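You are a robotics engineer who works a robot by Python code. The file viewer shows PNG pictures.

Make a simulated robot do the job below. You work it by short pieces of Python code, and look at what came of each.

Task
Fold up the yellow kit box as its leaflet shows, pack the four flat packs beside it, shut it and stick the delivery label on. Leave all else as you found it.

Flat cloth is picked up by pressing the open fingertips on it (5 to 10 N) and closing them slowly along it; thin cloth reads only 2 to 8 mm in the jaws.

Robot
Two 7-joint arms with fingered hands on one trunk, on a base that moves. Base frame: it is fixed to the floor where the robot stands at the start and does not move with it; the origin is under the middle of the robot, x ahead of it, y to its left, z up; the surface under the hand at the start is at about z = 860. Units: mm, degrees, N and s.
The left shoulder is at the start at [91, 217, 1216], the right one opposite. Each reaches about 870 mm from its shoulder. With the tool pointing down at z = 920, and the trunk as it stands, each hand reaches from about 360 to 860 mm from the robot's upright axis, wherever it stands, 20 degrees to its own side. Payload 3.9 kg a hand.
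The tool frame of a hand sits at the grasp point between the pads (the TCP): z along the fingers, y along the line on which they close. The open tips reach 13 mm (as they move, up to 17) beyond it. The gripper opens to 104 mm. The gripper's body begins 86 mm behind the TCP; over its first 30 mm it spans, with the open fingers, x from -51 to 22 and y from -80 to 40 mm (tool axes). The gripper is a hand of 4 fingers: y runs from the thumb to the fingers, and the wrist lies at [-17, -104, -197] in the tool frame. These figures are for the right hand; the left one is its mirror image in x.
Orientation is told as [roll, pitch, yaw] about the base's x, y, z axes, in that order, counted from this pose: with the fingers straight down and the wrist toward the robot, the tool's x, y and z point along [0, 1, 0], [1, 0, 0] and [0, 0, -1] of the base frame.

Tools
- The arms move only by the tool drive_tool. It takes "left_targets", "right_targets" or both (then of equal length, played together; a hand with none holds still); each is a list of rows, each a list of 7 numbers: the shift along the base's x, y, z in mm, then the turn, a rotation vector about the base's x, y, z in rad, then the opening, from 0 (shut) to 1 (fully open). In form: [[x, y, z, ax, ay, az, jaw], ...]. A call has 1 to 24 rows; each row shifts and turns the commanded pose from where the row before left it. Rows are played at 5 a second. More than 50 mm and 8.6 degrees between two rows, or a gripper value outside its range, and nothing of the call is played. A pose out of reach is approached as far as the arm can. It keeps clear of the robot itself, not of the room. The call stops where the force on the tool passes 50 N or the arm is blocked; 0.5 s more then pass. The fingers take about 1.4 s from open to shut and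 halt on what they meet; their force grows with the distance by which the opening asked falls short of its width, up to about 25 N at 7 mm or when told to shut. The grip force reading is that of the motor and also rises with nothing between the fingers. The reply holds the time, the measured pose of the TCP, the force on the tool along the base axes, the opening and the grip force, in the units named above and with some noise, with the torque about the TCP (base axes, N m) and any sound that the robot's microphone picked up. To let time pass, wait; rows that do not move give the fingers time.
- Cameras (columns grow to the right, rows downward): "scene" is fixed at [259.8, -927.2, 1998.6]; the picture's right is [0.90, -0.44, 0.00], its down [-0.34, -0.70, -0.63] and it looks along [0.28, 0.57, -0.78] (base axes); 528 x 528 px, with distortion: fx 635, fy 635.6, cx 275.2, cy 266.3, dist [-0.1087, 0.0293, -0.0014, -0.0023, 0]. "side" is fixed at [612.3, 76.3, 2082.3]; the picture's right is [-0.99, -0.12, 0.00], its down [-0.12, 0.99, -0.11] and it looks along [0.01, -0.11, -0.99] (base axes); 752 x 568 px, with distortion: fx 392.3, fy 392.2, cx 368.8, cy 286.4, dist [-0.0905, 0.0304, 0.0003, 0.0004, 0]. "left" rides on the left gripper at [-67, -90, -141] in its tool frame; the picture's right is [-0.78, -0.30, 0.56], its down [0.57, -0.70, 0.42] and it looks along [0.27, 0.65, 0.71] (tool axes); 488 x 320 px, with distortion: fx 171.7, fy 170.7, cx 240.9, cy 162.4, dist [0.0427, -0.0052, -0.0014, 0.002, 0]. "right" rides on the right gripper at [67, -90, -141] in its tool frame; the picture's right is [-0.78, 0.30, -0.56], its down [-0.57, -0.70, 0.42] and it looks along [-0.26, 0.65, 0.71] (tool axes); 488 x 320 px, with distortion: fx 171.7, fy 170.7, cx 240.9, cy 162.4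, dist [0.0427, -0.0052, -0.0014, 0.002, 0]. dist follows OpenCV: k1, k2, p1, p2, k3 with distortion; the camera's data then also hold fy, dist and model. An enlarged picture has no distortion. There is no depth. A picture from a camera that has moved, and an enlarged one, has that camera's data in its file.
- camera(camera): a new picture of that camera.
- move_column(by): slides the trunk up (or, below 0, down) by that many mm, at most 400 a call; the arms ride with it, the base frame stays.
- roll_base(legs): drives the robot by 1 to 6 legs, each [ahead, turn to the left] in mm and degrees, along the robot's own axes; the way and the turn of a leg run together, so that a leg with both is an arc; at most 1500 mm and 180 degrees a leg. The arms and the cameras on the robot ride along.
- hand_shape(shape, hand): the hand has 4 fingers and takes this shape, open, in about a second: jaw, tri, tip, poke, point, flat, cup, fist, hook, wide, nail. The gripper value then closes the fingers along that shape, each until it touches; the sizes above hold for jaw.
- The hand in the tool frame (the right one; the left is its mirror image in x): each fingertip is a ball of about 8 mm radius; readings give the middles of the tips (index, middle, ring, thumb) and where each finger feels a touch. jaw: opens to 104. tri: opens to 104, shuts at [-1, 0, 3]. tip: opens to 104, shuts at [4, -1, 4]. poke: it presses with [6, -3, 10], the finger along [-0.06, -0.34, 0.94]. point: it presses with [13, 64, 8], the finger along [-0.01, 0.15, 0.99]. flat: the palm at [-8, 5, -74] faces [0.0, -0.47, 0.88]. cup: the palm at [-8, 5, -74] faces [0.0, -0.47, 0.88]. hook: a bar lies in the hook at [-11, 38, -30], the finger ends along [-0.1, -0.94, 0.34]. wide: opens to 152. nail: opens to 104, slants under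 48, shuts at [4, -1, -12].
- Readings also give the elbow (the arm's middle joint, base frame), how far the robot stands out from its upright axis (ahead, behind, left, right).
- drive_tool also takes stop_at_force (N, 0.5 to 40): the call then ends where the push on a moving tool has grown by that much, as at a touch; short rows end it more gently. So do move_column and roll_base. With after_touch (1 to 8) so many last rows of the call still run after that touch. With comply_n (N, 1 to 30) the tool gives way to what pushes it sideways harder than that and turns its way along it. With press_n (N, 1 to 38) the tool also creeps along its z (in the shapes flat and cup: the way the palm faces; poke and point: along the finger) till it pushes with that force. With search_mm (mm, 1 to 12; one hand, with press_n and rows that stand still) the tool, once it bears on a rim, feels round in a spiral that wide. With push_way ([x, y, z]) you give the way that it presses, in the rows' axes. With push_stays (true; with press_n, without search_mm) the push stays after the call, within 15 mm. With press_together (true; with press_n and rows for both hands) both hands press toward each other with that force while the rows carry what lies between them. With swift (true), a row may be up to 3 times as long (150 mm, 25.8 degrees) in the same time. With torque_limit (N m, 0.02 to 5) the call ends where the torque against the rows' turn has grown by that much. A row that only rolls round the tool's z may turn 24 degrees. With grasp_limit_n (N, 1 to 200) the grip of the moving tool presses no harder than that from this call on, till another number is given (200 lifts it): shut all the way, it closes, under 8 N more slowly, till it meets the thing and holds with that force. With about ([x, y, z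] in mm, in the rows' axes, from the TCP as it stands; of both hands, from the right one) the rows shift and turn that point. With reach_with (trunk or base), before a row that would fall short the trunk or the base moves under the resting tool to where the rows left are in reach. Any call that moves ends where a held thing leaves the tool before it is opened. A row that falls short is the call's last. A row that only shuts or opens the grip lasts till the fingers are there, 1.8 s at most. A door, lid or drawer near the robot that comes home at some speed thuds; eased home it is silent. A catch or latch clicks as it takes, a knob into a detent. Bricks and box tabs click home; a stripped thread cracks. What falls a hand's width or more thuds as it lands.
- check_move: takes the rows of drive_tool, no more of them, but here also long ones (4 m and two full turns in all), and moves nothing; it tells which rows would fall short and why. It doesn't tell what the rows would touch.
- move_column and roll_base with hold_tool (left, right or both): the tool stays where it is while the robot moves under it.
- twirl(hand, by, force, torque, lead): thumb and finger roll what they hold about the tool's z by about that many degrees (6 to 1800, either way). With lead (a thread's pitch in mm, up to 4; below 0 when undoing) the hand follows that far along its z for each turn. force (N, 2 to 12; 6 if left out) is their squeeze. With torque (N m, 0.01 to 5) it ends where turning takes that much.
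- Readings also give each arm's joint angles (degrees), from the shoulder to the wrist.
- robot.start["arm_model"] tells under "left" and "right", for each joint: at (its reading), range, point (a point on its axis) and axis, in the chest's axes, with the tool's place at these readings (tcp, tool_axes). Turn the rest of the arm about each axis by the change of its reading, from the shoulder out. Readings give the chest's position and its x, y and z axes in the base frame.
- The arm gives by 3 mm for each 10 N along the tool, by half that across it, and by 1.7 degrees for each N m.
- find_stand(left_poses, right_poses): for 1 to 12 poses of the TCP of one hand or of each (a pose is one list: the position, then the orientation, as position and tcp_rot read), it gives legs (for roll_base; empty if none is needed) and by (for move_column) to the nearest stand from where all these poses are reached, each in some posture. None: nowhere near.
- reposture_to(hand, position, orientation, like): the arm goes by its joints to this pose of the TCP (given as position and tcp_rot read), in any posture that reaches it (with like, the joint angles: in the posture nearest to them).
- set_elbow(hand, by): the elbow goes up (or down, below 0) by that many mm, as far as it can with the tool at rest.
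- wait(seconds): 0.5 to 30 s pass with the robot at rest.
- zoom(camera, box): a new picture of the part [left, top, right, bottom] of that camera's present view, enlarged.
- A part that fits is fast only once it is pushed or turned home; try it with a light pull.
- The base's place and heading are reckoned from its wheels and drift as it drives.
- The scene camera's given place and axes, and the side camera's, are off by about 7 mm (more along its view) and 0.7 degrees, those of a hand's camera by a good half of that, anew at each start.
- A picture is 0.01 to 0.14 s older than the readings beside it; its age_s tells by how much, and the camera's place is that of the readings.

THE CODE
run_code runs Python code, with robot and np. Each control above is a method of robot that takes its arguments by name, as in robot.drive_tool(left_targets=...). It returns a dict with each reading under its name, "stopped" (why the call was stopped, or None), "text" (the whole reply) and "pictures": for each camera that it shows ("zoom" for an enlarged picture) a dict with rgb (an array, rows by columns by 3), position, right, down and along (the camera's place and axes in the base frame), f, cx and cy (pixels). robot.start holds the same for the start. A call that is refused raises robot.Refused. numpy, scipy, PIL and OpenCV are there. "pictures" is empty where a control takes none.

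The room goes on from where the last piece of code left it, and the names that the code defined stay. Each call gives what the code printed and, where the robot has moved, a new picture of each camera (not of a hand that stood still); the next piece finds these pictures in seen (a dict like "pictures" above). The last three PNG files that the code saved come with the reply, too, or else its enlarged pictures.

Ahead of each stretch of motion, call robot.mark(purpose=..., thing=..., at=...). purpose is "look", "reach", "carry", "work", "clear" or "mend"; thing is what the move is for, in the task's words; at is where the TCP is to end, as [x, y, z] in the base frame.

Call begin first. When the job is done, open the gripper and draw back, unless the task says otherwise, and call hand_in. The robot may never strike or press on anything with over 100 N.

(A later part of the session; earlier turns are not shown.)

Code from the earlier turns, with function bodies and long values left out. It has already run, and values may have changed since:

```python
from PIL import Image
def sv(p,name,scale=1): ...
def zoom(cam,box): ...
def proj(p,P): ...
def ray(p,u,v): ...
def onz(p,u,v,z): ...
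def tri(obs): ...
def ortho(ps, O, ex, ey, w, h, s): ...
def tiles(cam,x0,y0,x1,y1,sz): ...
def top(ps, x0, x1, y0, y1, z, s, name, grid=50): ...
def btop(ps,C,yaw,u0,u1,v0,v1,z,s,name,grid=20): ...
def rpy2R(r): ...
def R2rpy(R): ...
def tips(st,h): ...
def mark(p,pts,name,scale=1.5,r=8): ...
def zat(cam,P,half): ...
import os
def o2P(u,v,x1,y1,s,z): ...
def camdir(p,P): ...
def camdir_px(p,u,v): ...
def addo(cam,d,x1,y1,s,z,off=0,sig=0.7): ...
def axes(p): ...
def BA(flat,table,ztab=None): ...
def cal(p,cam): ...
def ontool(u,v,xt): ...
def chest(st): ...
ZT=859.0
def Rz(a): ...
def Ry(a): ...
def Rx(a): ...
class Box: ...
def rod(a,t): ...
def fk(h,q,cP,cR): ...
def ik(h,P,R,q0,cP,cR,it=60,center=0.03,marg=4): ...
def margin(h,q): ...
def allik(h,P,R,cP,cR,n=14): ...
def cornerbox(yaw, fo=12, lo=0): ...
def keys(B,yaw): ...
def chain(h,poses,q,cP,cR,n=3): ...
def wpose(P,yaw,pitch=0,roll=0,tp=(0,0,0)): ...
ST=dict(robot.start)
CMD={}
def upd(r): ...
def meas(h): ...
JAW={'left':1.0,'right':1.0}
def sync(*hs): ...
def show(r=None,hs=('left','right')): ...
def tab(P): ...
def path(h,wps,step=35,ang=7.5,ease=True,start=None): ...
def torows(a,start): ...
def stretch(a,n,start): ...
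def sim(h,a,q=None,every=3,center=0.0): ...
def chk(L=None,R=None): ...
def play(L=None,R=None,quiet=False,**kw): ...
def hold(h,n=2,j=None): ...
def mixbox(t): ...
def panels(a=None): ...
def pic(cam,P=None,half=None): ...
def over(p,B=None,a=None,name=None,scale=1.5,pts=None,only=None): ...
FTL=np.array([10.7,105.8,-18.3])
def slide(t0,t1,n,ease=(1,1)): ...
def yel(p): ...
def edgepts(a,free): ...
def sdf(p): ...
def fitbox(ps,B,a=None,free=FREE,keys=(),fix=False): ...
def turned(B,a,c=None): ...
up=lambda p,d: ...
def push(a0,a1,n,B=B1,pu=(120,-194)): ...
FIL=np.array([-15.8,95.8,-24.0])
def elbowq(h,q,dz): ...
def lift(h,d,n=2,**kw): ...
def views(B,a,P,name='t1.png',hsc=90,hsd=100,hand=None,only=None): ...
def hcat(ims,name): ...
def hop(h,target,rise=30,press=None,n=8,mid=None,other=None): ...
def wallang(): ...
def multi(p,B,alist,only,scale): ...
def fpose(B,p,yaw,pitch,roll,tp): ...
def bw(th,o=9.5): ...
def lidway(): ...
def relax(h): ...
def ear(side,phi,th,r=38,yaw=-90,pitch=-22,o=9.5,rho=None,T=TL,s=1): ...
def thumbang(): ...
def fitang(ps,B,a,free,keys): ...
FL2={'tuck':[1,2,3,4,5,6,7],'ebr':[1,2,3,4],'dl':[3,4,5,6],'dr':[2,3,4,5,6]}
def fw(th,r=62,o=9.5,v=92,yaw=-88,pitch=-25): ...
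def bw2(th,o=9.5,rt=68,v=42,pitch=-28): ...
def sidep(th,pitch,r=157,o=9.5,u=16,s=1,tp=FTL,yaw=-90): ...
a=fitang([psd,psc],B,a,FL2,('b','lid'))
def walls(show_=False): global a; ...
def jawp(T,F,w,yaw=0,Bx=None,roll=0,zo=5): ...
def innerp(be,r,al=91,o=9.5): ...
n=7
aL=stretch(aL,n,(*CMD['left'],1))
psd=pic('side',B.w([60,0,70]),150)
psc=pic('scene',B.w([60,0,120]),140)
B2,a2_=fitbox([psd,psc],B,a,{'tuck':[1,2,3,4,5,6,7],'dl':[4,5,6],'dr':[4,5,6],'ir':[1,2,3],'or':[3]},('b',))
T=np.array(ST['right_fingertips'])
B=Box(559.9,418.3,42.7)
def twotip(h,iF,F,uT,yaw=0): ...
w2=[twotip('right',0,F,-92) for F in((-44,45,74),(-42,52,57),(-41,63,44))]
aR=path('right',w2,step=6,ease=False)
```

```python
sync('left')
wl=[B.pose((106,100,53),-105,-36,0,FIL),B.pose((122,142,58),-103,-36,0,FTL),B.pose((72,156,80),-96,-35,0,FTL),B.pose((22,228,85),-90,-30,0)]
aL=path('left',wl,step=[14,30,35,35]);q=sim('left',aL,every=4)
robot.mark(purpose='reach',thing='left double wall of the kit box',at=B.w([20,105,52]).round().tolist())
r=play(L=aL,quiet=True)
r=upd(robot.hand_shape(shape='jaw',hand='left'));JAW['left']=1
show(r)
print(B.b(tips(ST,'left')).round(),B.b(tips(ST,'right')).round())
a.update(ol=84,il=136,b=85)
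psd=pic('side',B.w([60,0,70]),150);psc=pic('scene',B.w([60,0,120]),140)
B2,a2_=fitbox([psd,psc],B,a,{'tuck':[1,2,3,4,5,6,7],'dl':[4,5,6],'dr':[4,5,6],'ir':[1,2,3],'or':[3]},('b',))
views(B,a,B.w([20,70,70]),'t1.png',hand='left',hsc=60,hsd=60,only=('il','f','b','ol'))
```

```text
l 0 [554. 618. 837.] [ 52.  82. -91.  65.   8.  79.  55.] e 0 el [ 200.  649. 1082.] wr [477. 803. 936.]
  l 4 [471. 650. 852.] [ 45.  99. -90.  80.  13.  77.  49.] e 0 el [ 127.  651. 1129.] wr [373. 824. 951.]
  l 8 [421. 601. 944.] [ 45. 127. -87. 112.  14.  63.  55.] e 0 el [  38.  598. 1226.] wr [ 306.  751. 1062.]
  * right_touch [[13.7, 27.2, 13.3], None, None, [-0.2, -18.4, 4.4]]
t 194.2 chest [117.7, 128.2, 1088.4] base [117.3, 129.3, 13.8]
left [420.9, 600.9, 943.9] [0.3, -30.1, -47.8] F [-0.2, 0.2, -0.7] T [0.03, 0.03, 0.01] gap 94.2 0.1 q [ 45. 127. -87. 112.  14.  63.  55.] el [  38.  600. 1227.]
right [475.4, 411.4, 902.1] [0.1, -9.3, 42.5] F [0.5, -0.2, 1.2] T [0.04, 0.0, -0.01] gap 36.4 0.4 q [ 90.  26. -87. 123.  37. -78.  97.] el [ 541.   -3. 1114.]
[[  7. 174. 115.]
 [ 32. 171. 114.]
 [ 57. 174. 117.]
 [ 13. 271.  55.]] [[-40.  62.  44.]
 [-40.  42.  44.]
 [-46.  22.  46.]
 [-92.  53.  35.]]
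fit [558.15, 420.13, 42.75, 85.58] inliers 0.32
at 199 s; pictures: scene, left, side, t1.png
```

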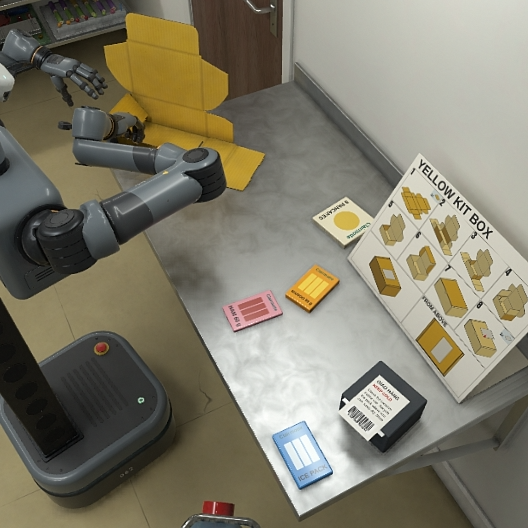

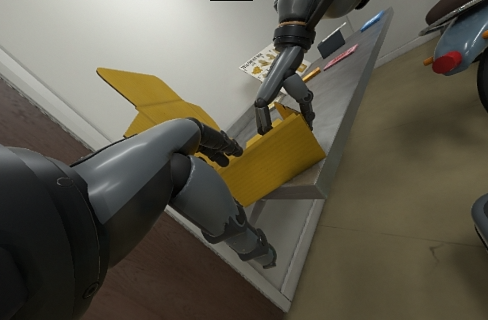

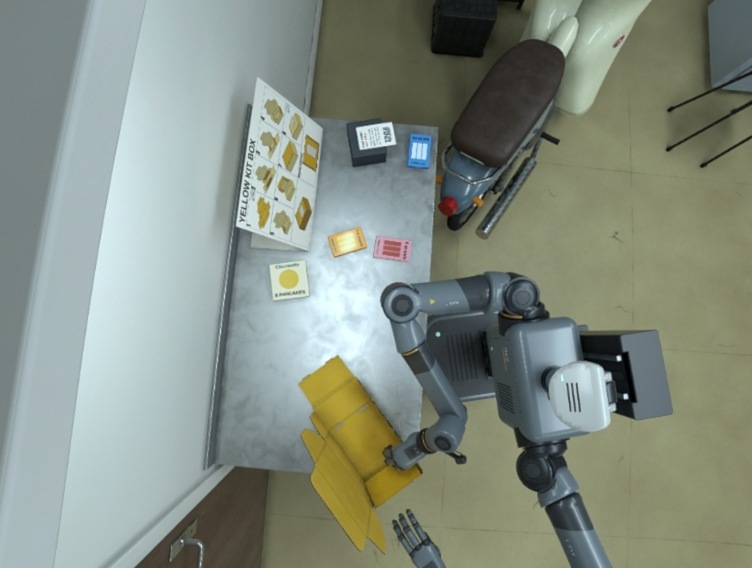

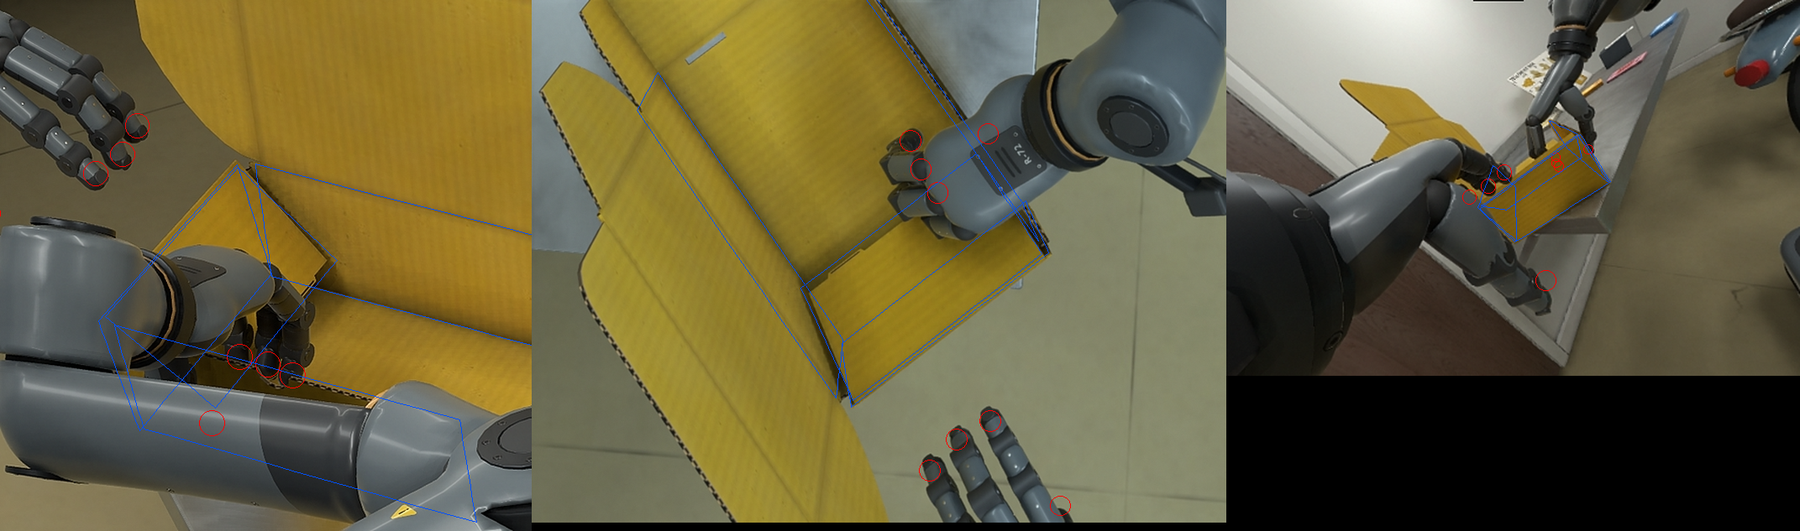

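```python
B=Box(558.8,420.0,42.7);sync('left')
wl=[jawp((-178,92),(-90,130),22,-90),jawp((-147,72),(-70,90),22,-90),jawp((-137,48),(-72,61),22,-90)]
aL=path('left',wl,step=[30,22,12]);q=sim('left',aL,every=3)
r=play(L=aL+[aL[-1]],quiet=True,grasp_limit_n=14)
print(B.b(tips(ST,'left')).round(),ST['left_touch'],ST['left_contact_force'])
robot.mark(purpose='work',thing='left inner wall of the kit box',at=B.w([22,114.5,38]).round().tolist())
wl=[jawp((-130,42),(-82,47),22,-90),jawp((-127.5,36),(-101,35),22,-90)]
aL=path('left',wl,step=4,ease=False);aL+=[(*aL[-1][:2],0.)]*2
r=play(L=aL);print(r['text'][-300:])
show(hs=('right',))
print(B.b(tips(ST,'left')).round(),B.b(tips(ST,'right')).round())
a.update(ol=90,il=180)
views(B,a,B.w([20,90,50]),'t1.png',hand='left',hsc=50,hsd=50,only=('il','f','b','ol'))
```

```text
l 0 [433. 588. 955.] [ 46. 128. -84. 114.  12.  61.  58.] e 0 el [  38.  597. 1228.] wr [ 319.  737. 1076.]
  l 3 [483. 535. 975.] [ 46. 124. -72. 118.   3.  49.  75.] e 0 el [  53.  607. 1221.] wr [ 377.  674. 1113.]
  l 6 [502. 514. 934.] [ 41. 115. -62. 115. -18.  43.  95.] e 0 el [  84.  628. 1196.] wr [ 417.  631. 1103.]
  l 8 [503. 512. 918.] [ 40. 113. -62. 114. -21.  42.  96.] e 0 el [  89.  632. 1189.] wr [ 420.  627. 1091.]
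[[ 12.  73.  61.]
 [ 33.  72.  61.]
 [ 53.  73.  66.]
 [ 21. 135.  50.]] [[-21.5, 100.3, -21.9], None, None, None] [-0.1, 0.4, 1.0]
  dev left [ 4.6 -5.1 11. ] 9.6
STOPPED: stopped in row 4 (right hand): the held thing left the tool; the commanded pose is now the measured one
  * left_touch [[-9.0, 20.6, 6.7], [11.1, 20.2, 6.8], None, [0.0, -17.1, 3.1]]
  * left joints allow a turn about the tool's z of [310.0, -30.0]
  * stopped in row 4 (right hand) the held thing left the tool; the commanded pose is now the measured one
t 204.1 chest [116.7, 131.2, 1089.7] base [117.3, 129.3, 13.8]
left [502.2, 513.6, 910.5] [-0.2, -7.4, -47.2] F [0.5, 0.1, -0.7] T [-0.04, 0.0, -0.01] gap 36.3 7.5 q [ 43. 111. -63. 113. -30.  43. 104.] el [  96.  636. 1185.]
ing: [117.3, 129.3, 13.8]
stands out: [529.0, 235.0, 567.0, 303.0]
chest position: [116.7, 131.2, 1089.7]
chest axes: [[0.9711, 0.2386, 0.0004], [-0.2386, 0.9711, -0.0003], [-0.0004, 0.0002, 1.0]]
stopped in row 4 (right hand): the held thing left the tool; the commanded pose is now the measured one
t 204.1 chest [116.7, 131.2, 1089.7] base [117.3, 129.3, 13.8]
right [475.0, 411.7, 901.8] [0.0, -9.3, 42.6] F [0.4, 0.4, -0.4] T [0.03, 0.02, -0.01] gap 39.2 0.1 q [ 90.  26. -87. 123.  37. -78.  97.] el [ 544.   -4. 1114.]
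[[ 14.  80.  51.]
 [ 33.  81.  51.]
 [ 54.  82.  55.]
 [ 21. 131.  46.]] [[-39.  60.  43.]
 [-40.  40.  42.]
 [-41.  18.  47.]
 [-95.  51.  36.]]
at 205 s; pictures: scene, left, side, t1.png
```

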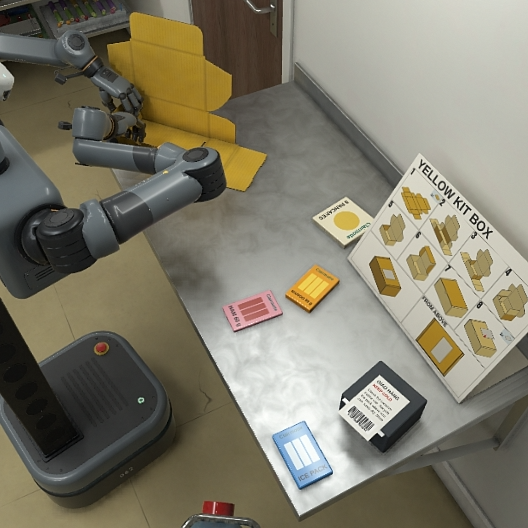

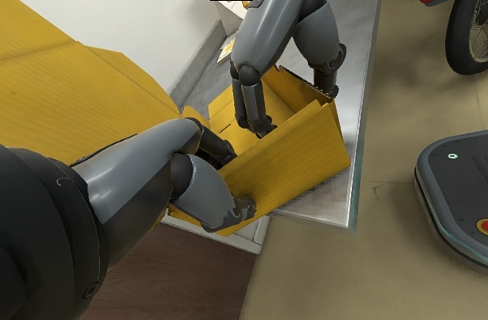

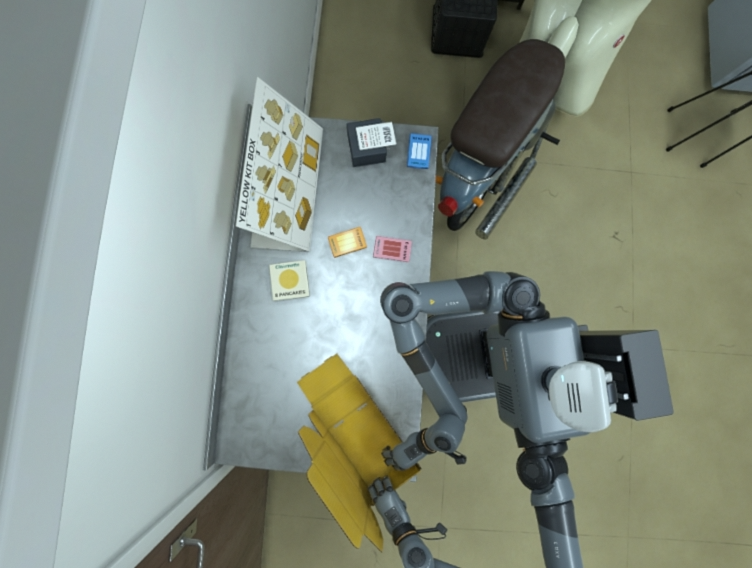

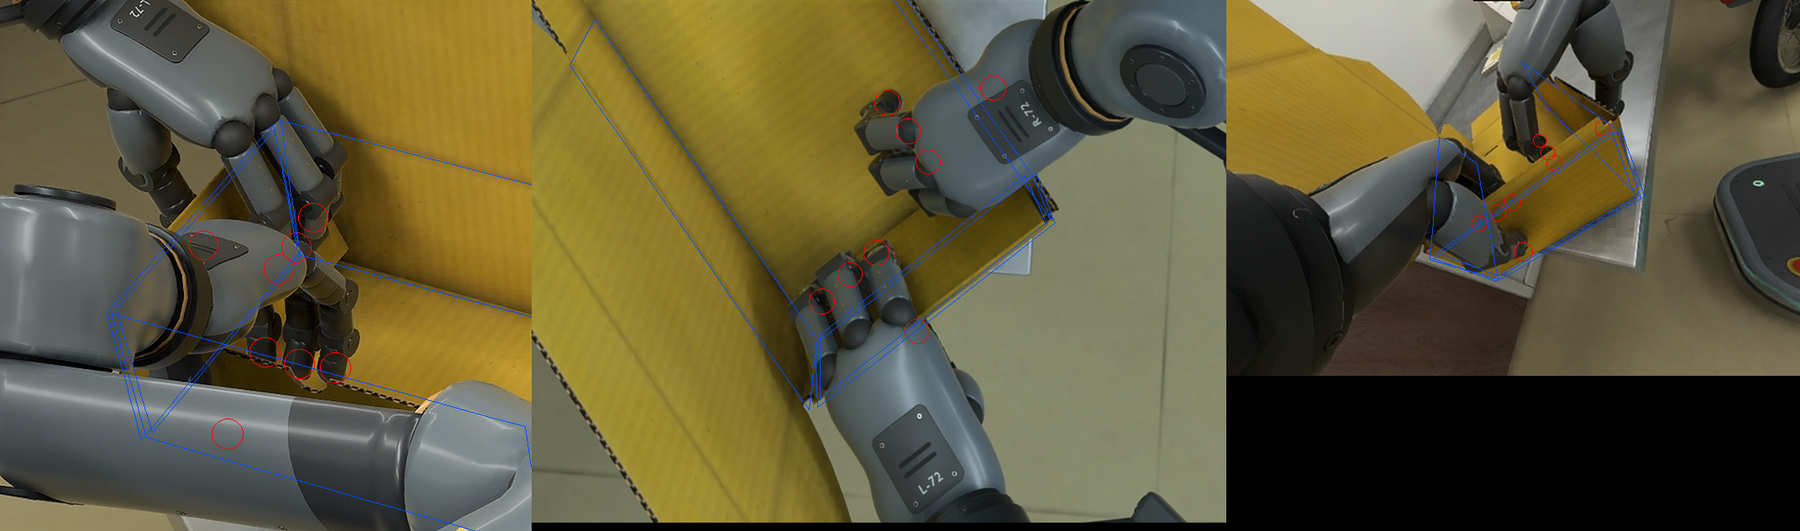

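```python
sync('left','right');JAW['left']=0.33
wl=[jawp((-129,41),(-90,43),22,-90),jawp((-127.5,37),(-101,36),22,-90)]
aL=path('left',wl,step=3.5,ease=False);aL+=[(*aL[-1][:2],0.)]*2
print([round(x[2],2) for x in aL])
r=play(L=aL);print([l for l in r['text'].split('\n') if 'sound' in l or 'click' in l or 'heard' in l])
show(hs=('right',))
print(B.b(tips(ST,'left')).round(),B.b(tips(ST,'right')).round())
views(B,a,B.w([20,90,50]),'t1.png',hand='right',hsc=50,hsd=50,only=('il','f','b','ol'))
```

```text
[0.26, 0.2, 0.15, 0.09, 0.0, 0.0]
  dev left [ 0.2 -1.2  2.9] 0.2
  * left_mean force [-0.03, -0.74, 4.52]
  * left_touch [[-8.0, 9.5, 3.7], [11.2, 9.4, 3.6], [30.8, 8.8, 0.8], [-0.4, -7.5, 0.4]]
  * right_mean force [-0.16, 0.5, -0.24]
  * left joints allow a turn about the tool's z of [310.0, -30.0]
t 207.0 chest [116.9, 130.7, 1089.8] base [117.3, 129.3, 13.8]
left [497.8, 517.5, 903.4] [0.2, 2.1, -47.4] F [0.0, -1.0, 5.0] T [-0.03, -0.04, -0.09] gap 18.9 13.6 q [ 46. 106. -60. 110. -47.  50. 120.] el [ 114.  643. 1171.]
[]
t 207.0 chest [116.9, 130.7, 1089.8] base [117.3, 129.3, 13.8]
right [475.1, 411.3, 901.9] [0.1, -9.3, 42.6] F [-1.2, 0.3, 0.0] T [-0.02, 0.0, -0.03] gap 39.2 0.1 q [ 90.  26. -87. 123.  37. -78.  97.] el [ 544.   -4. 1114.]
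[[ 13.  98.  42.]
 [ 32.  96.  41.]
 [ 52.  98.  44.]
 [ 21. 126.  44.]] [[-40.  60.  43.]
 [-41.  39.  43.]
 [-41.  18.  47.]
 [-95.  51.  36.]]
at 207 s; pictures: scene, left, side, t1.png
```

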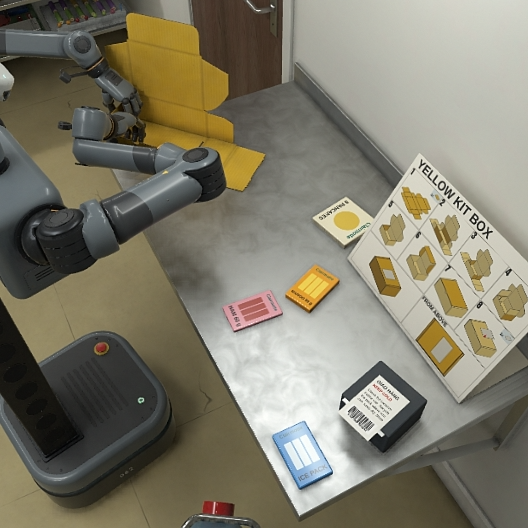

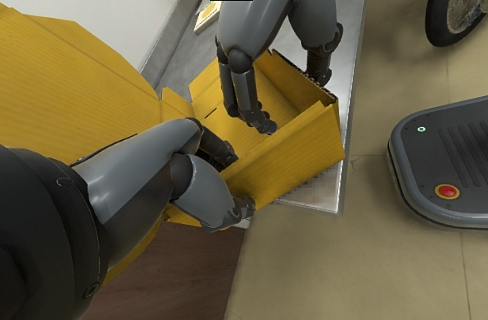

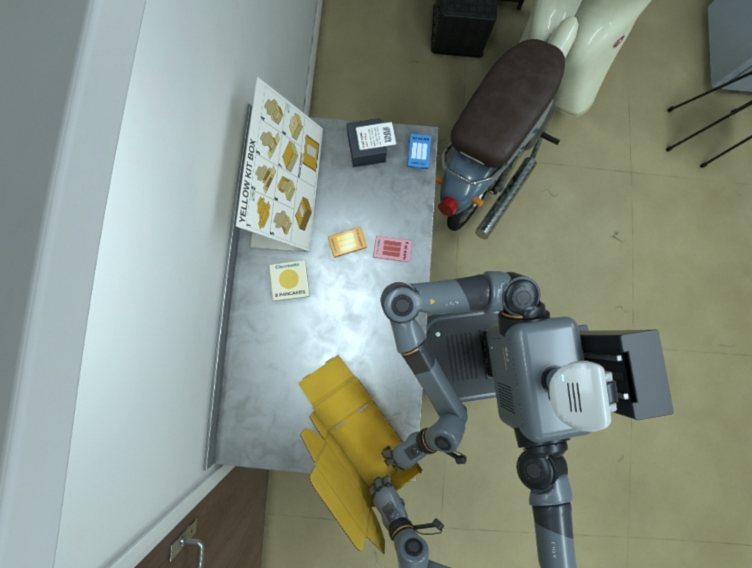

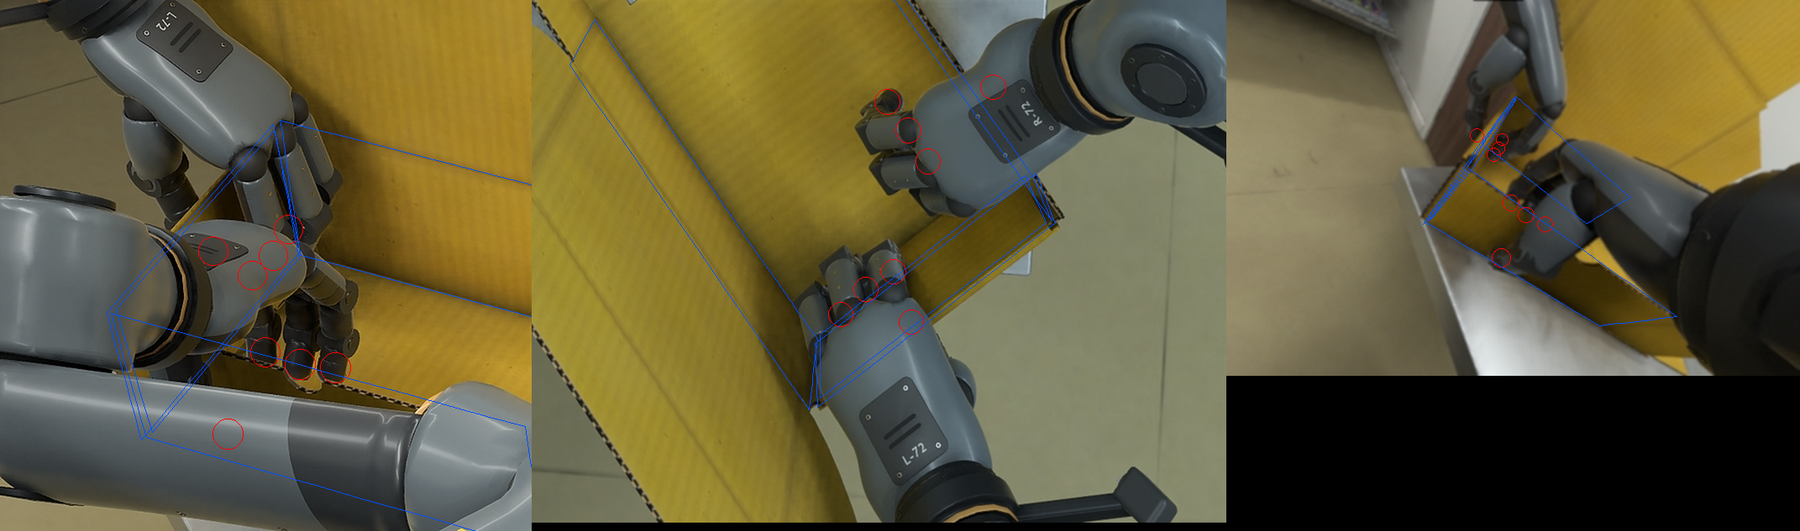

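```python
P,R=CMD['left']
aL=[(P+np.array([0,0,2.5]),R,0.),(P+np.array([0,0,5.]),R,0.),(P+np.array([0,0,5.]),R,0.),(P+np.array([0,0,5.]),R,0.)]
r=play(L=aL,grasp_limit_n=25);print(r['text'][-200:])
print(B.b(tips(ST,'left')).round(1))
z1=pic('side',B.w([0,105,30]),36);z2=pic('left',B.w([-60,115,60]),40);z3=pic('right',B.w([-50,115,60]),45)
hcat([Image.fromarray(z['rgb']) for z in(z1,z2,z3)],'t2.png')
```

```text
* left_mean force [-0.03, -0.07, -0.04]
  * left_touch [[-8.3, 9.5, 4.2], [10.9, 8.7, 4.3], [31.5, 8.0, -0.1], [0.1, -4.2, 0.7]]
  * right_mean force [0.08, -0.39, -0.15]
  * left joints allow a turn about the tool's z of [310.0, -30.0]
t 207.9 chest [117.2, 131.2, 1089.8] base [117.3, 129.3, 13.8]
left [497.1, 518.6, 905.0] [0.1, 2.2, -47.4] F [-0.3, 0.3, 0.4] T [-0.03, 0.02, 0.02] gap 13.9 24.7 q [ 47. 107. -60. 110. -47.  50. 120.] el [ 109.  640. 1174.]
heading: [117.3, 129.3, 13.8]
stands out: [525.0, 235.0, 570.0, 304.0]
chest position: [117.2, 131.2, 1089.8]
chest axes: [[0.9711, 0.2386, -0.0001], [-0.2386, 0.9711, -0.0002], [0.0001, 0.0002, 1.0]]
[[ 13.2 100.6  42.7]
 [ 32.9  98.5  42.1]
 [ 53.   99.8  46.9]
 [ 21.2 124.1  45. ]]
at 208 s; pictures: scene, left, side, t2.png
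```

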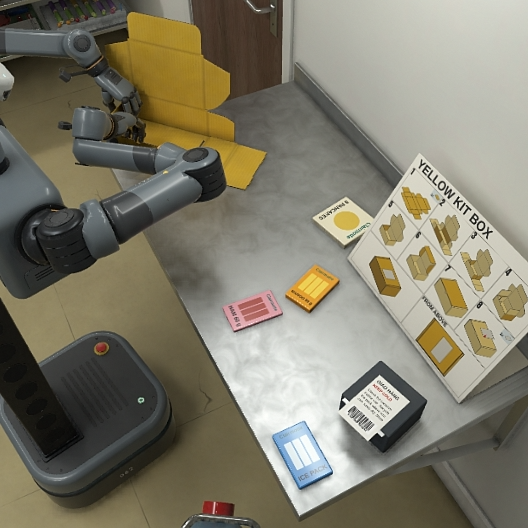

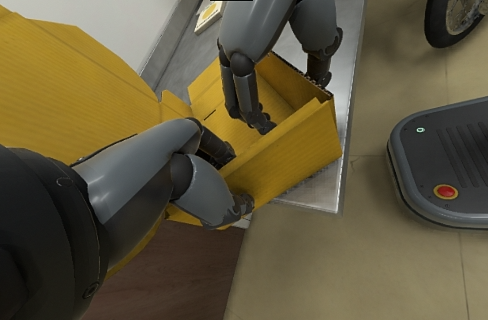

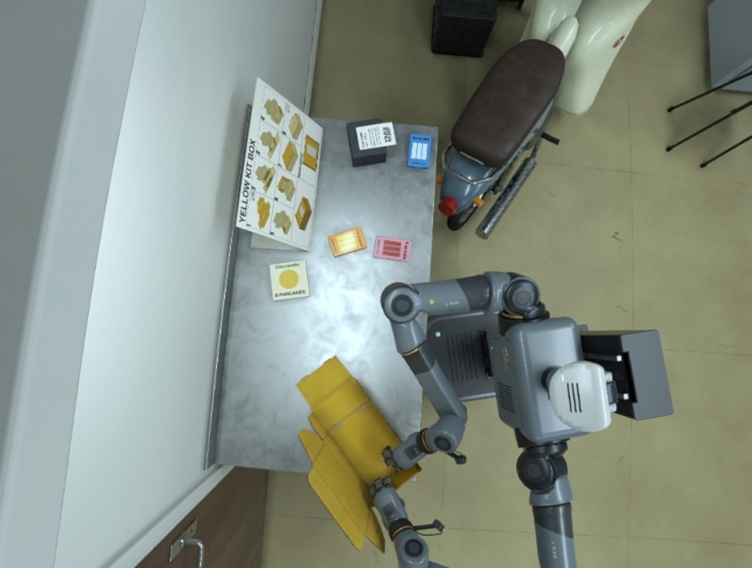

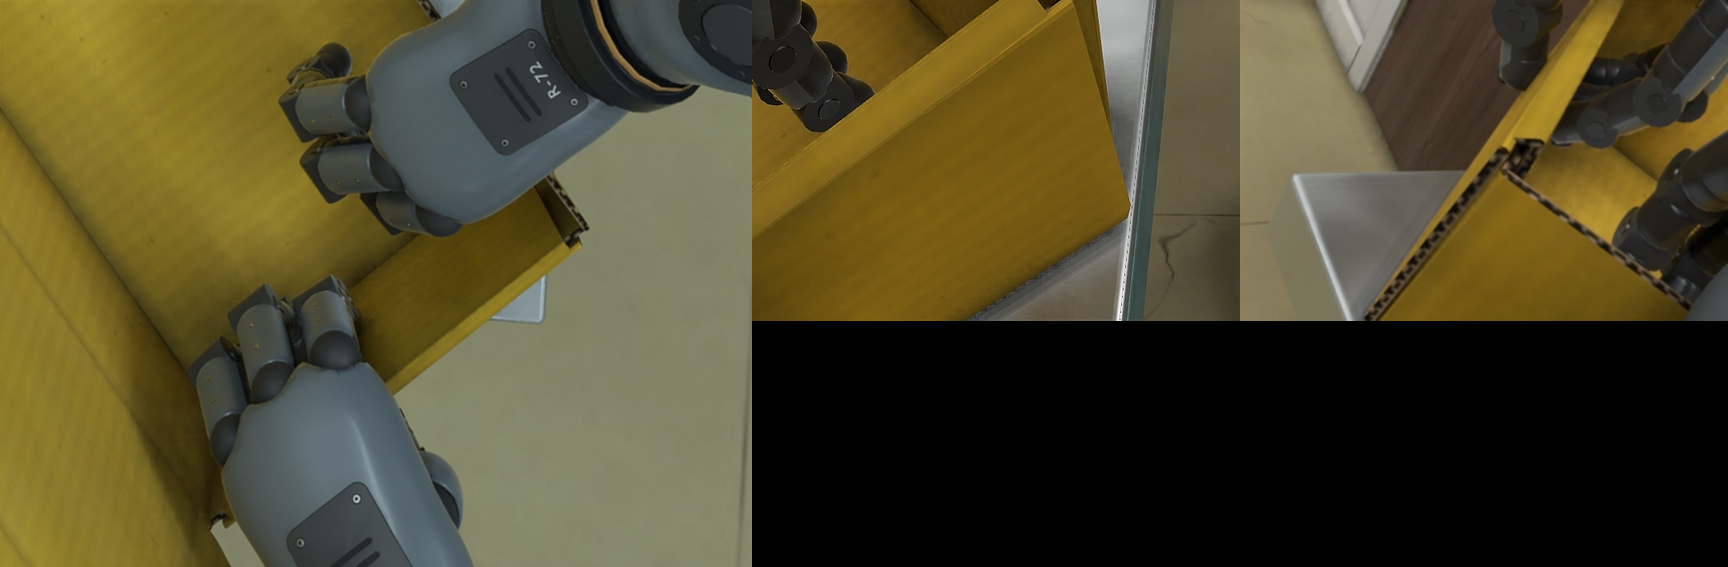

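```python
psd=pic('side',B.w([60,0,70]),150);psc=pic('scene',B.w([60,0,120]),140)
B2,a2_=fitbox([psd,psc],B,a,{'tuck':[1,2,3,4,5,6,7],'dl':[4,5,6],'dr':[4,5,6],'ir':[1,2,3],'or':[3]},('b',))
p1=pic('side',B.w([0,0,3]),70)
o1=btop(p1,B2.c,B2.yaw,-100,100,-140,160,ZT+3,3.0,'t1.png',grid=20)
p2=pic('side',B.w([-30,105,40]),26)
o2=btop(p2,B2.c,B2.yaw,-100,20,70,170,ZT+3,5,'ta.png',grid=10)
o3=btop(p2,B2.c,B2.yaw,-100,20,50,150,ZT+86,5,'tb.png',grid=10)
hcat([Image.open('t1.png'),Image.open('ta.png'),Image.open('tb.png')],'t1.png')
import os;os.remove('ta.png');os.remove('tb.png')
```

```text
fit [562.98, 420.66, 42.89, 85.78] inliers 0.32
Traceback (most recent call last):
  File "code86", line 4, in <module>
    o1=btop(p1,B2.c,B2.yaw,-100,100,-140,160,ZT+3,3.0,'t1.png',grid=20)
  File "code5", line 5, in btop
    o=ortho(ps,O,-V,-U,v1-v0,u1-u0,s)
  File "code3", line 31, in ortho
    uv=proj(p,P).astype(np.float32)
       ~~~~^^^^^
  File "code3", line 3, in proj
    P=np.asarray(P,float); d=P-np.array(p['position'])
                                        ~^^^^^^^^^^^^
TypeError: string indices must be integers, not 'str'
at 208 s; pictures: 542_zoom.png, 544_zoom.png, 546_zoom.png
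```

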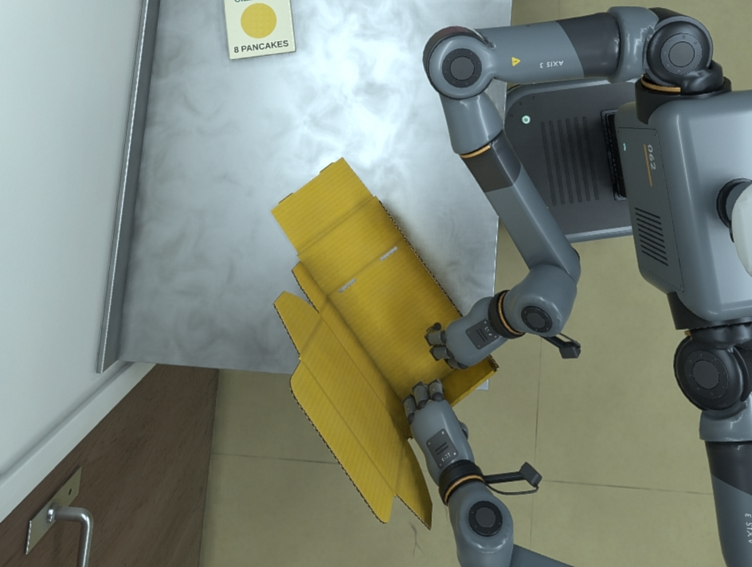

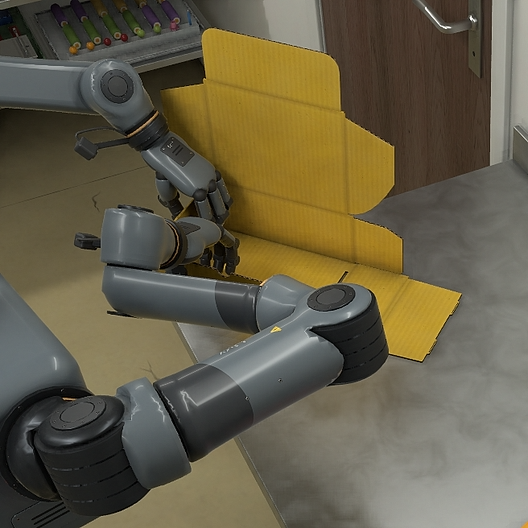

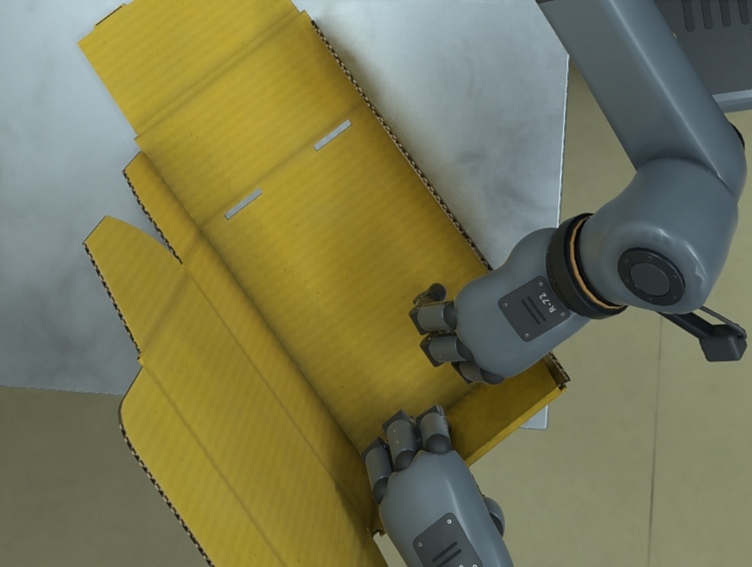

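```python
o1=btop([p1],B2.c,B2.yaw,-100,100,-140,160,ZT+3,2.5,'t1.png',grid=20);i1=Image.open('t1.png').copy()
p2=pic('side',B.w([-30,105,40]),26)
o2=btop([p2],B2.c,B2.yaw,-100,20,70,170,ZT+3,5,'t1.png',grid=10);i2=Image.open('t1.png').copy()
o3=btop([p2],B2.c,B2.yaw,-100,20,50,150,ZT+86,5,'t1.png',grid=10);i3=Image.open('t1.png').copy()
hcat([i1,i2,i3],'t1.png')
print(B2.b(tips(ST,'left')).round(1),B2.b(tips(ST,'right')).round(1))
```

```text
[[ 10.  103.   42.7]
 [ 29.7 100.8  42.1]
 [ 49.8 102.   46.9]
 [ 18.2 126.3  45. ]] [[-42.6  62.2  43.1]
 [-43.6  41.7  42.4]
 [-43.9  20.1  47. ]
 [-97.9  53.7  36. ]]
at 208 s; pictures: t1.png
```

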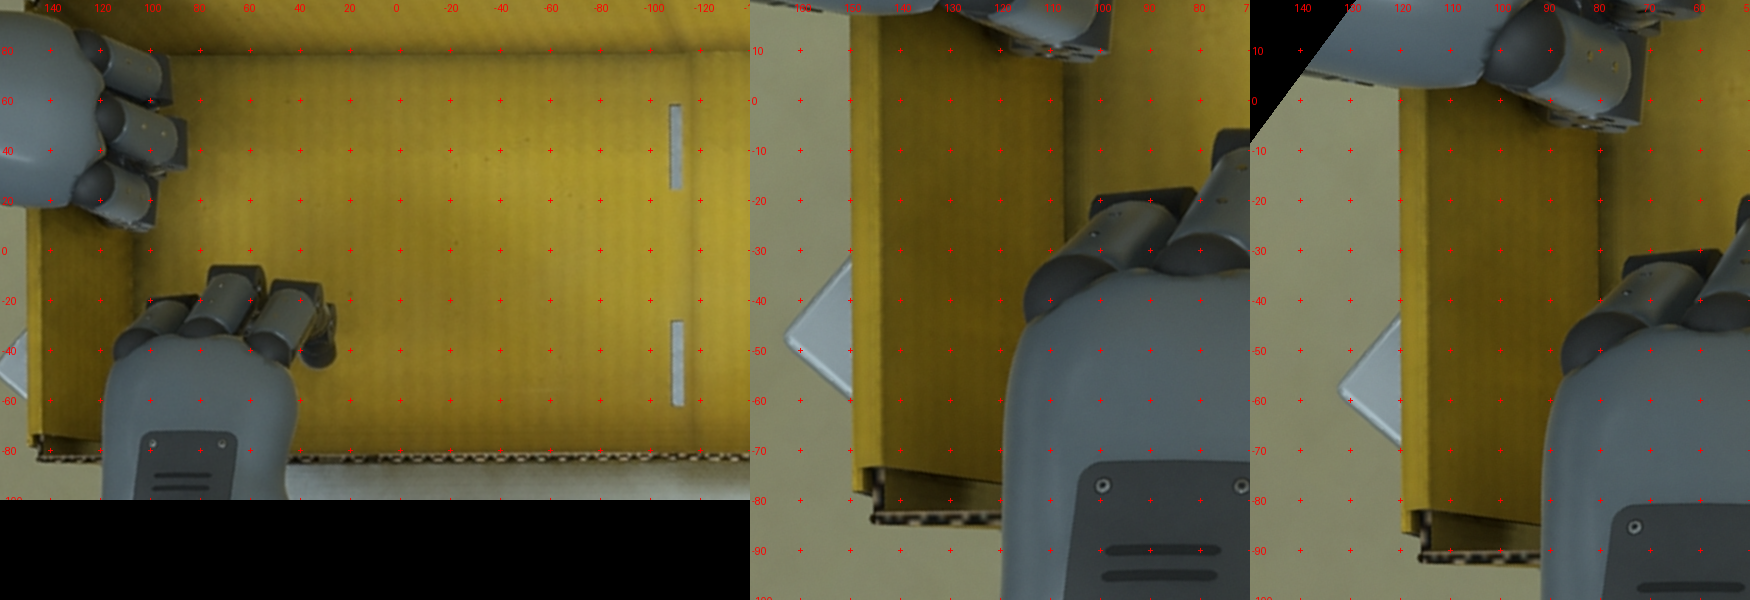

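```python
B=Box(*(B2.w([-1,1,0])[:2]),B2.yaw)
sync('left');P,R=CMD['left'];print(B.b(P).round(1))
P2=B.w([B.b(P)[0]-4,114,23])
aL=[(P,R,0.2),(P*.6+P2*.4,R,0.21),(P*.25+P2*.75,R,0.21),(P2,R,0.21),(P2,R,0.0),(P2,R,0.0),(P2,R,0.0)]
r=play(L=aL,grasp_limit_n=200);print([l for l in r['text'].split('\n') if 'sound' in l or 'click' in l or 'hear' in l])
print(B.b(tips(ST,'left')).round(1))
p2=pic('side',B.w([-30,105,40]),26)
o2=btop([p2],B.c,B.yaw,-100,20,70,170,ZT+3,4,'t1.png',grid=10);i2=Image.open('t1.png').copy()
z3=pic('right',B.w([-50,115,60]),45)
hcat([i2,Image.fromarray(z3['rgb'])],'t1.png')
```

```text
[ 19.4 115.6  46. ]
  * left_mean force [-0.06, 0.18, 0.36]
  * left_touch [[-7.6, 7.5, 3.8], [11.7, 7.9, 2.7], [30.8, 7.1, -0.1], [1.0, -1.1, 0.4]]
  * right_mean force [0.41, -0.21, 0.15]
  * left joints allow a turn about the tool's z of [320.0, -30.0]
t 210.8 chest [117.2, 131.2, 1089.8] base [117.3, 129.3, 13.8]
left [497.6, 513.1, 882.3] [0.0, 2.2, -47.4] F [-0.6, -0.3, -0.6] T [-0.08, 0.03, -0.04] gap 11.6 25.5 q [ 45. 106. -61. 111. -48.  47. 119.] el [ 112.  644. 1168.]
[]
[[  7.8  98.3  19.1]
 [ 27.   97.8  20.4]
 [ 46.   99.7  23.2]
 [ 15.9 117.5  23.4]]
at 211 s; pictures: scene, left, side, t1.png
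```

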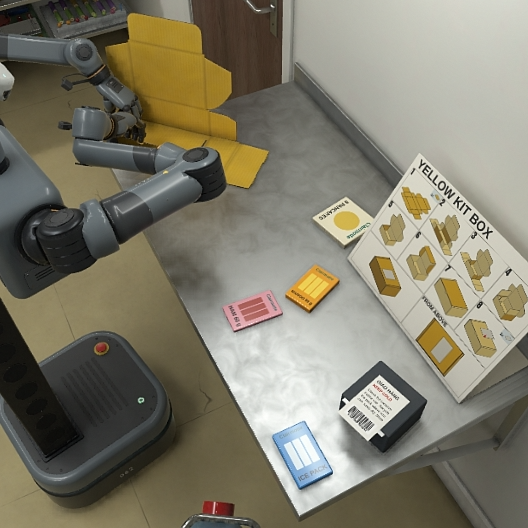

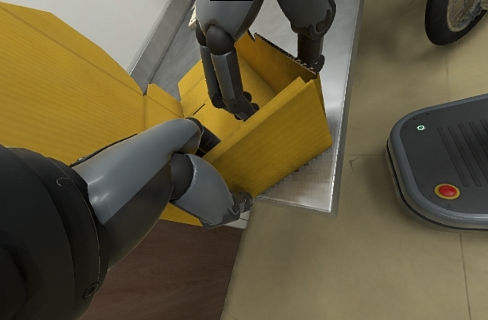

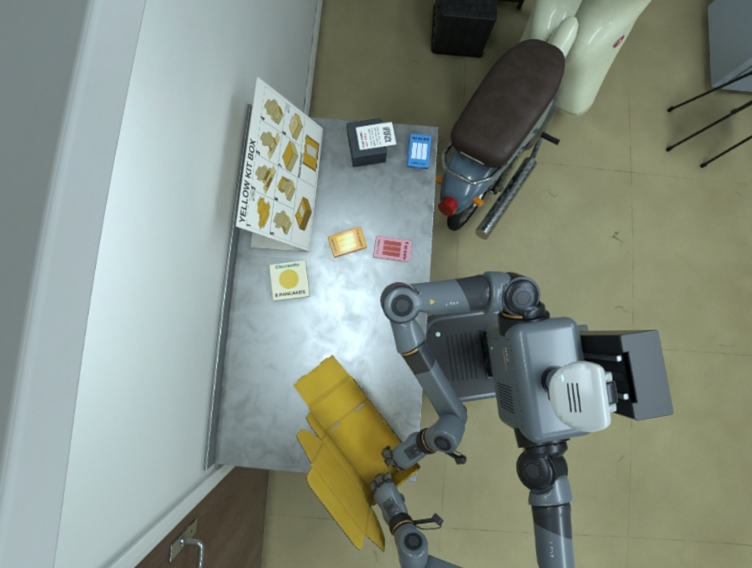

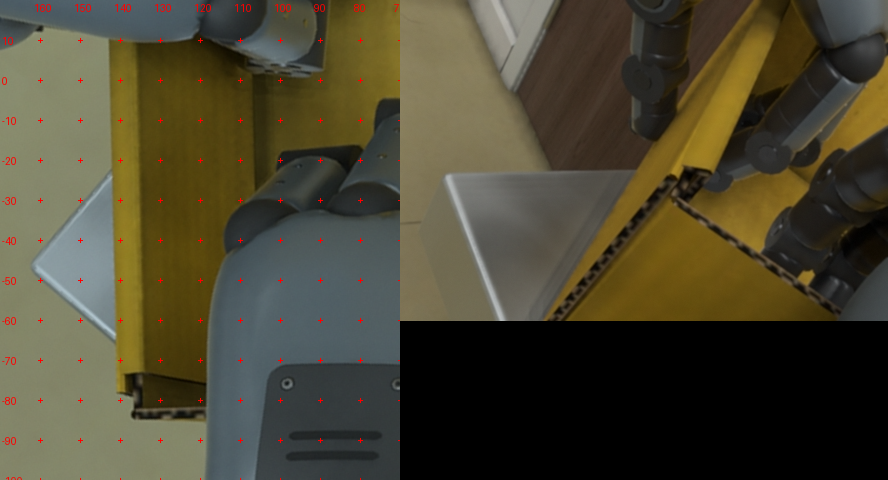

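```python
psd=pic('side',B.w([60,0,70]),150);psc=pic('scene',B.w([60,0,120]),140)
FT2={'tuck':[1,2,3,4,5,6,7],'dl':[4,5,6],'dr':[4,5,6],'ir':[1,2,3],'or':[3]}
B2,a2_=fitbox([psd,psc],Box(*B.w([2,-5,0])[:2],B.yaw+1),a,FT2,('b',))
print(B.b(B2.c).round(1),B2.b(tips(ST,'left')).round(1))
p2=pic('side',B.w([-30,105,40]),26)
o2=btop([p2],B2.c,B2.yaw,-100,20,70,170,ZT+3,4,'t1.png',grid=10);i2=Image.open('t1.png').copy()
o3=btop([p2],B2.c,B2.yaw,-100,20,50,150,ZT+88,4,'t1.png',grid=10);i3=Image.open('t1.png').copy()
z3=pic('right',B2.w([-82,115,80]),16)
hcat([i2,i3,Image.fromarray(z3['rgb']),over(psd,B2,a2_,scale=.85)],'t1.png')
```

```text
fit [566.67, 417.01, 44.31, 85.69] inliers 0.34
[ 1.2 -6.2  0. ] [[  9.1 104.3  19.1]
 [ 28.3 103.3  20.4]
 [ 47.3 104.7  23.2]
 [ 17.7 123.3  23.4]]
at 211 s; pictures: t1.png
```

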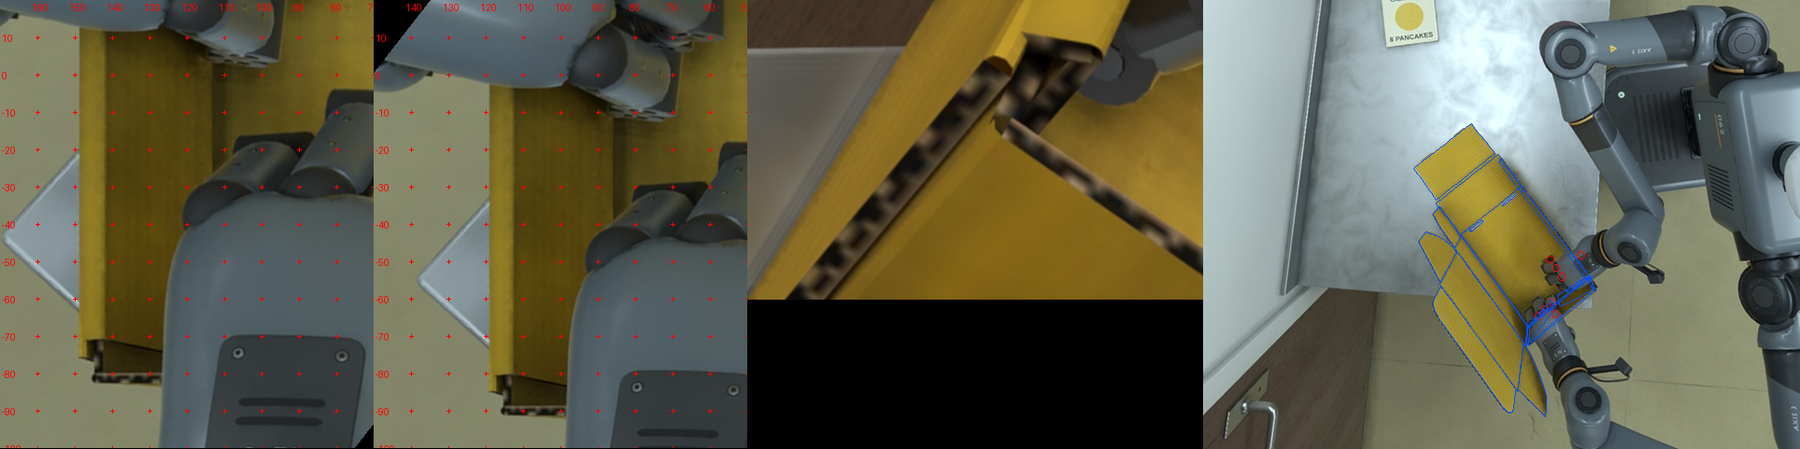

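```python
B=B2;sync('right')
T=np.array(ST['right_fingertips']);print(B.b(tips(ST,'right')).round())
w2=[B.pose((-42,68,90),0,-6,0,T[0]),B.pose((-42,84,112),0,0,0,T[0]),B.pose((-42,112,110),0,4,0,T[0]),B.pose((-42,113,103),0,4,0,T[0])]
aR=path('right',w2,step=[22,18,16,8]);q=sim('right',aR,every=3)
robot.mark(purpose='reach',thing='top of the left double wall',at=aR[-1][0].round().tolist())
r=play(R=aR,quiet=True)
r=play(L=hold('left',1,0.),grasp_limit_n=12,quiet=True)
print(B.b(tips(ST,'right')).round(1),ST['left_finger_gap'],ST['left_grasp_force'])
aR=path('right',[B.pose((-42,113,84),0,4,0,T[0])],step=3,ease=False)
robot.mark(purpose='work',thing='top of the left double wall',at=aR[-1][0].round().tolist())
r=play(R=aR,stop_at_force=16);show(hs=('left',));print([l for l in r['text'].split('\n') if 'sound' in l or 'click' in l or 'hear' in l])
print(B.b(tips(ST,'right')).round(1))
z3=pic('left',B.w([-60,115,80]),25);z2=pic('right',B.w([-70,115,70]),35)
hcat([Image.fromarray(z3['rgb']),Image.fromarray(z2['rgb'])],'t1.png')
```

```text
[[-41.  68.  43.]
 [-43.  48.  42.]
 [-44.  26.  47.]
 [-97.  61.  36.]]
  r 0 [476. 411. 914.] [ 91.  27. -85. 123.  40. -78.  95.] e 0 el [ 543.   -7. 1122.] wr [ 390.  308. 1093.]
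  r 3 [470. 416. 970.] [ 96.  27. -76. 120.  57. -80.  87.] e 0 el [ 538.    1. 1155.] wr [ 402.  326. 1162.]
  r 6 [445. 443. 973.] [ 99.  20. -73. 112.  66. -82.  85.] e 0 el [ 525.   41. 1161.] wr [ 392.  367. 1177.]
  r 7 [445. 443. 968.] [ 99.  20. -74. 112.  65. -82.  85.] e 0 el [ 526.   42. 1159.] wr [ 392.  368. 1171.]
[[-43.5 113.6 101.7]
 [-44.5  93.1 101.2]
 [-43.6  71.5 105.7]
 [-98.9 104.7 107.5]] 11.2 13.5
  dev right [ 0.2  1.  14.6] 1.0
STOPPED: stopped in row 7 (right hand): the force on the tool changed by as much as was asked; the commanded pose now lies on the row's line, as far along as the tool got
  * left_touch [[-8.3, 7.2, 4.2], [11.4, 7.6, 4.1], [29.7, 6.4, 0.5], [0.8, -1.8, 1.2]]
  * right_touch [[9.8, 29.9, 12.8], None, None, None]
  * right joints allow a turn about the tool's z of [70.0, -140.0]
  * stopped in row 7 (right hand) the force on the tool changed by as much as was asked; the commanded pose now lies on the row's line, as far along as the tool got
t 215.2 chest [118.7, 130.7, 1089.3] base [117.3, 129.3, 13.8]
right [445.1, 443.9, 963.7] [0.5, 3.1, 44.4] F [-0.1, -0.4, 3.5] T [0.07, -0.06, 0.0] gap 40.0 0.1 q [ 98.  19. -74. 112.  63. -82.  86.] el [ 528.   39. 1148.]
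t 215.2 chest [118.7, 130.7, 1089.3] base [117.3, 129.3, 13.8]
left [497.5, 512.9, 882.7] [0.1, 2.2, -47.3] F [1.1, 0.1, 0.3] T [0.01, 0.03, -0.02] gap 10.9 11.7 q [ 45. 106. -61. 111. -48.  47. 120.] el [ 113.  644. 1169.]
[]
[[-40.3 113.9  99.4]
 [-42.1  93.1  98.5]
 [-41.3  71.5 102.9]
 [-96.6 104.7 103.9]]
at 215 s; pictures: scene, right, side, t1.png
```

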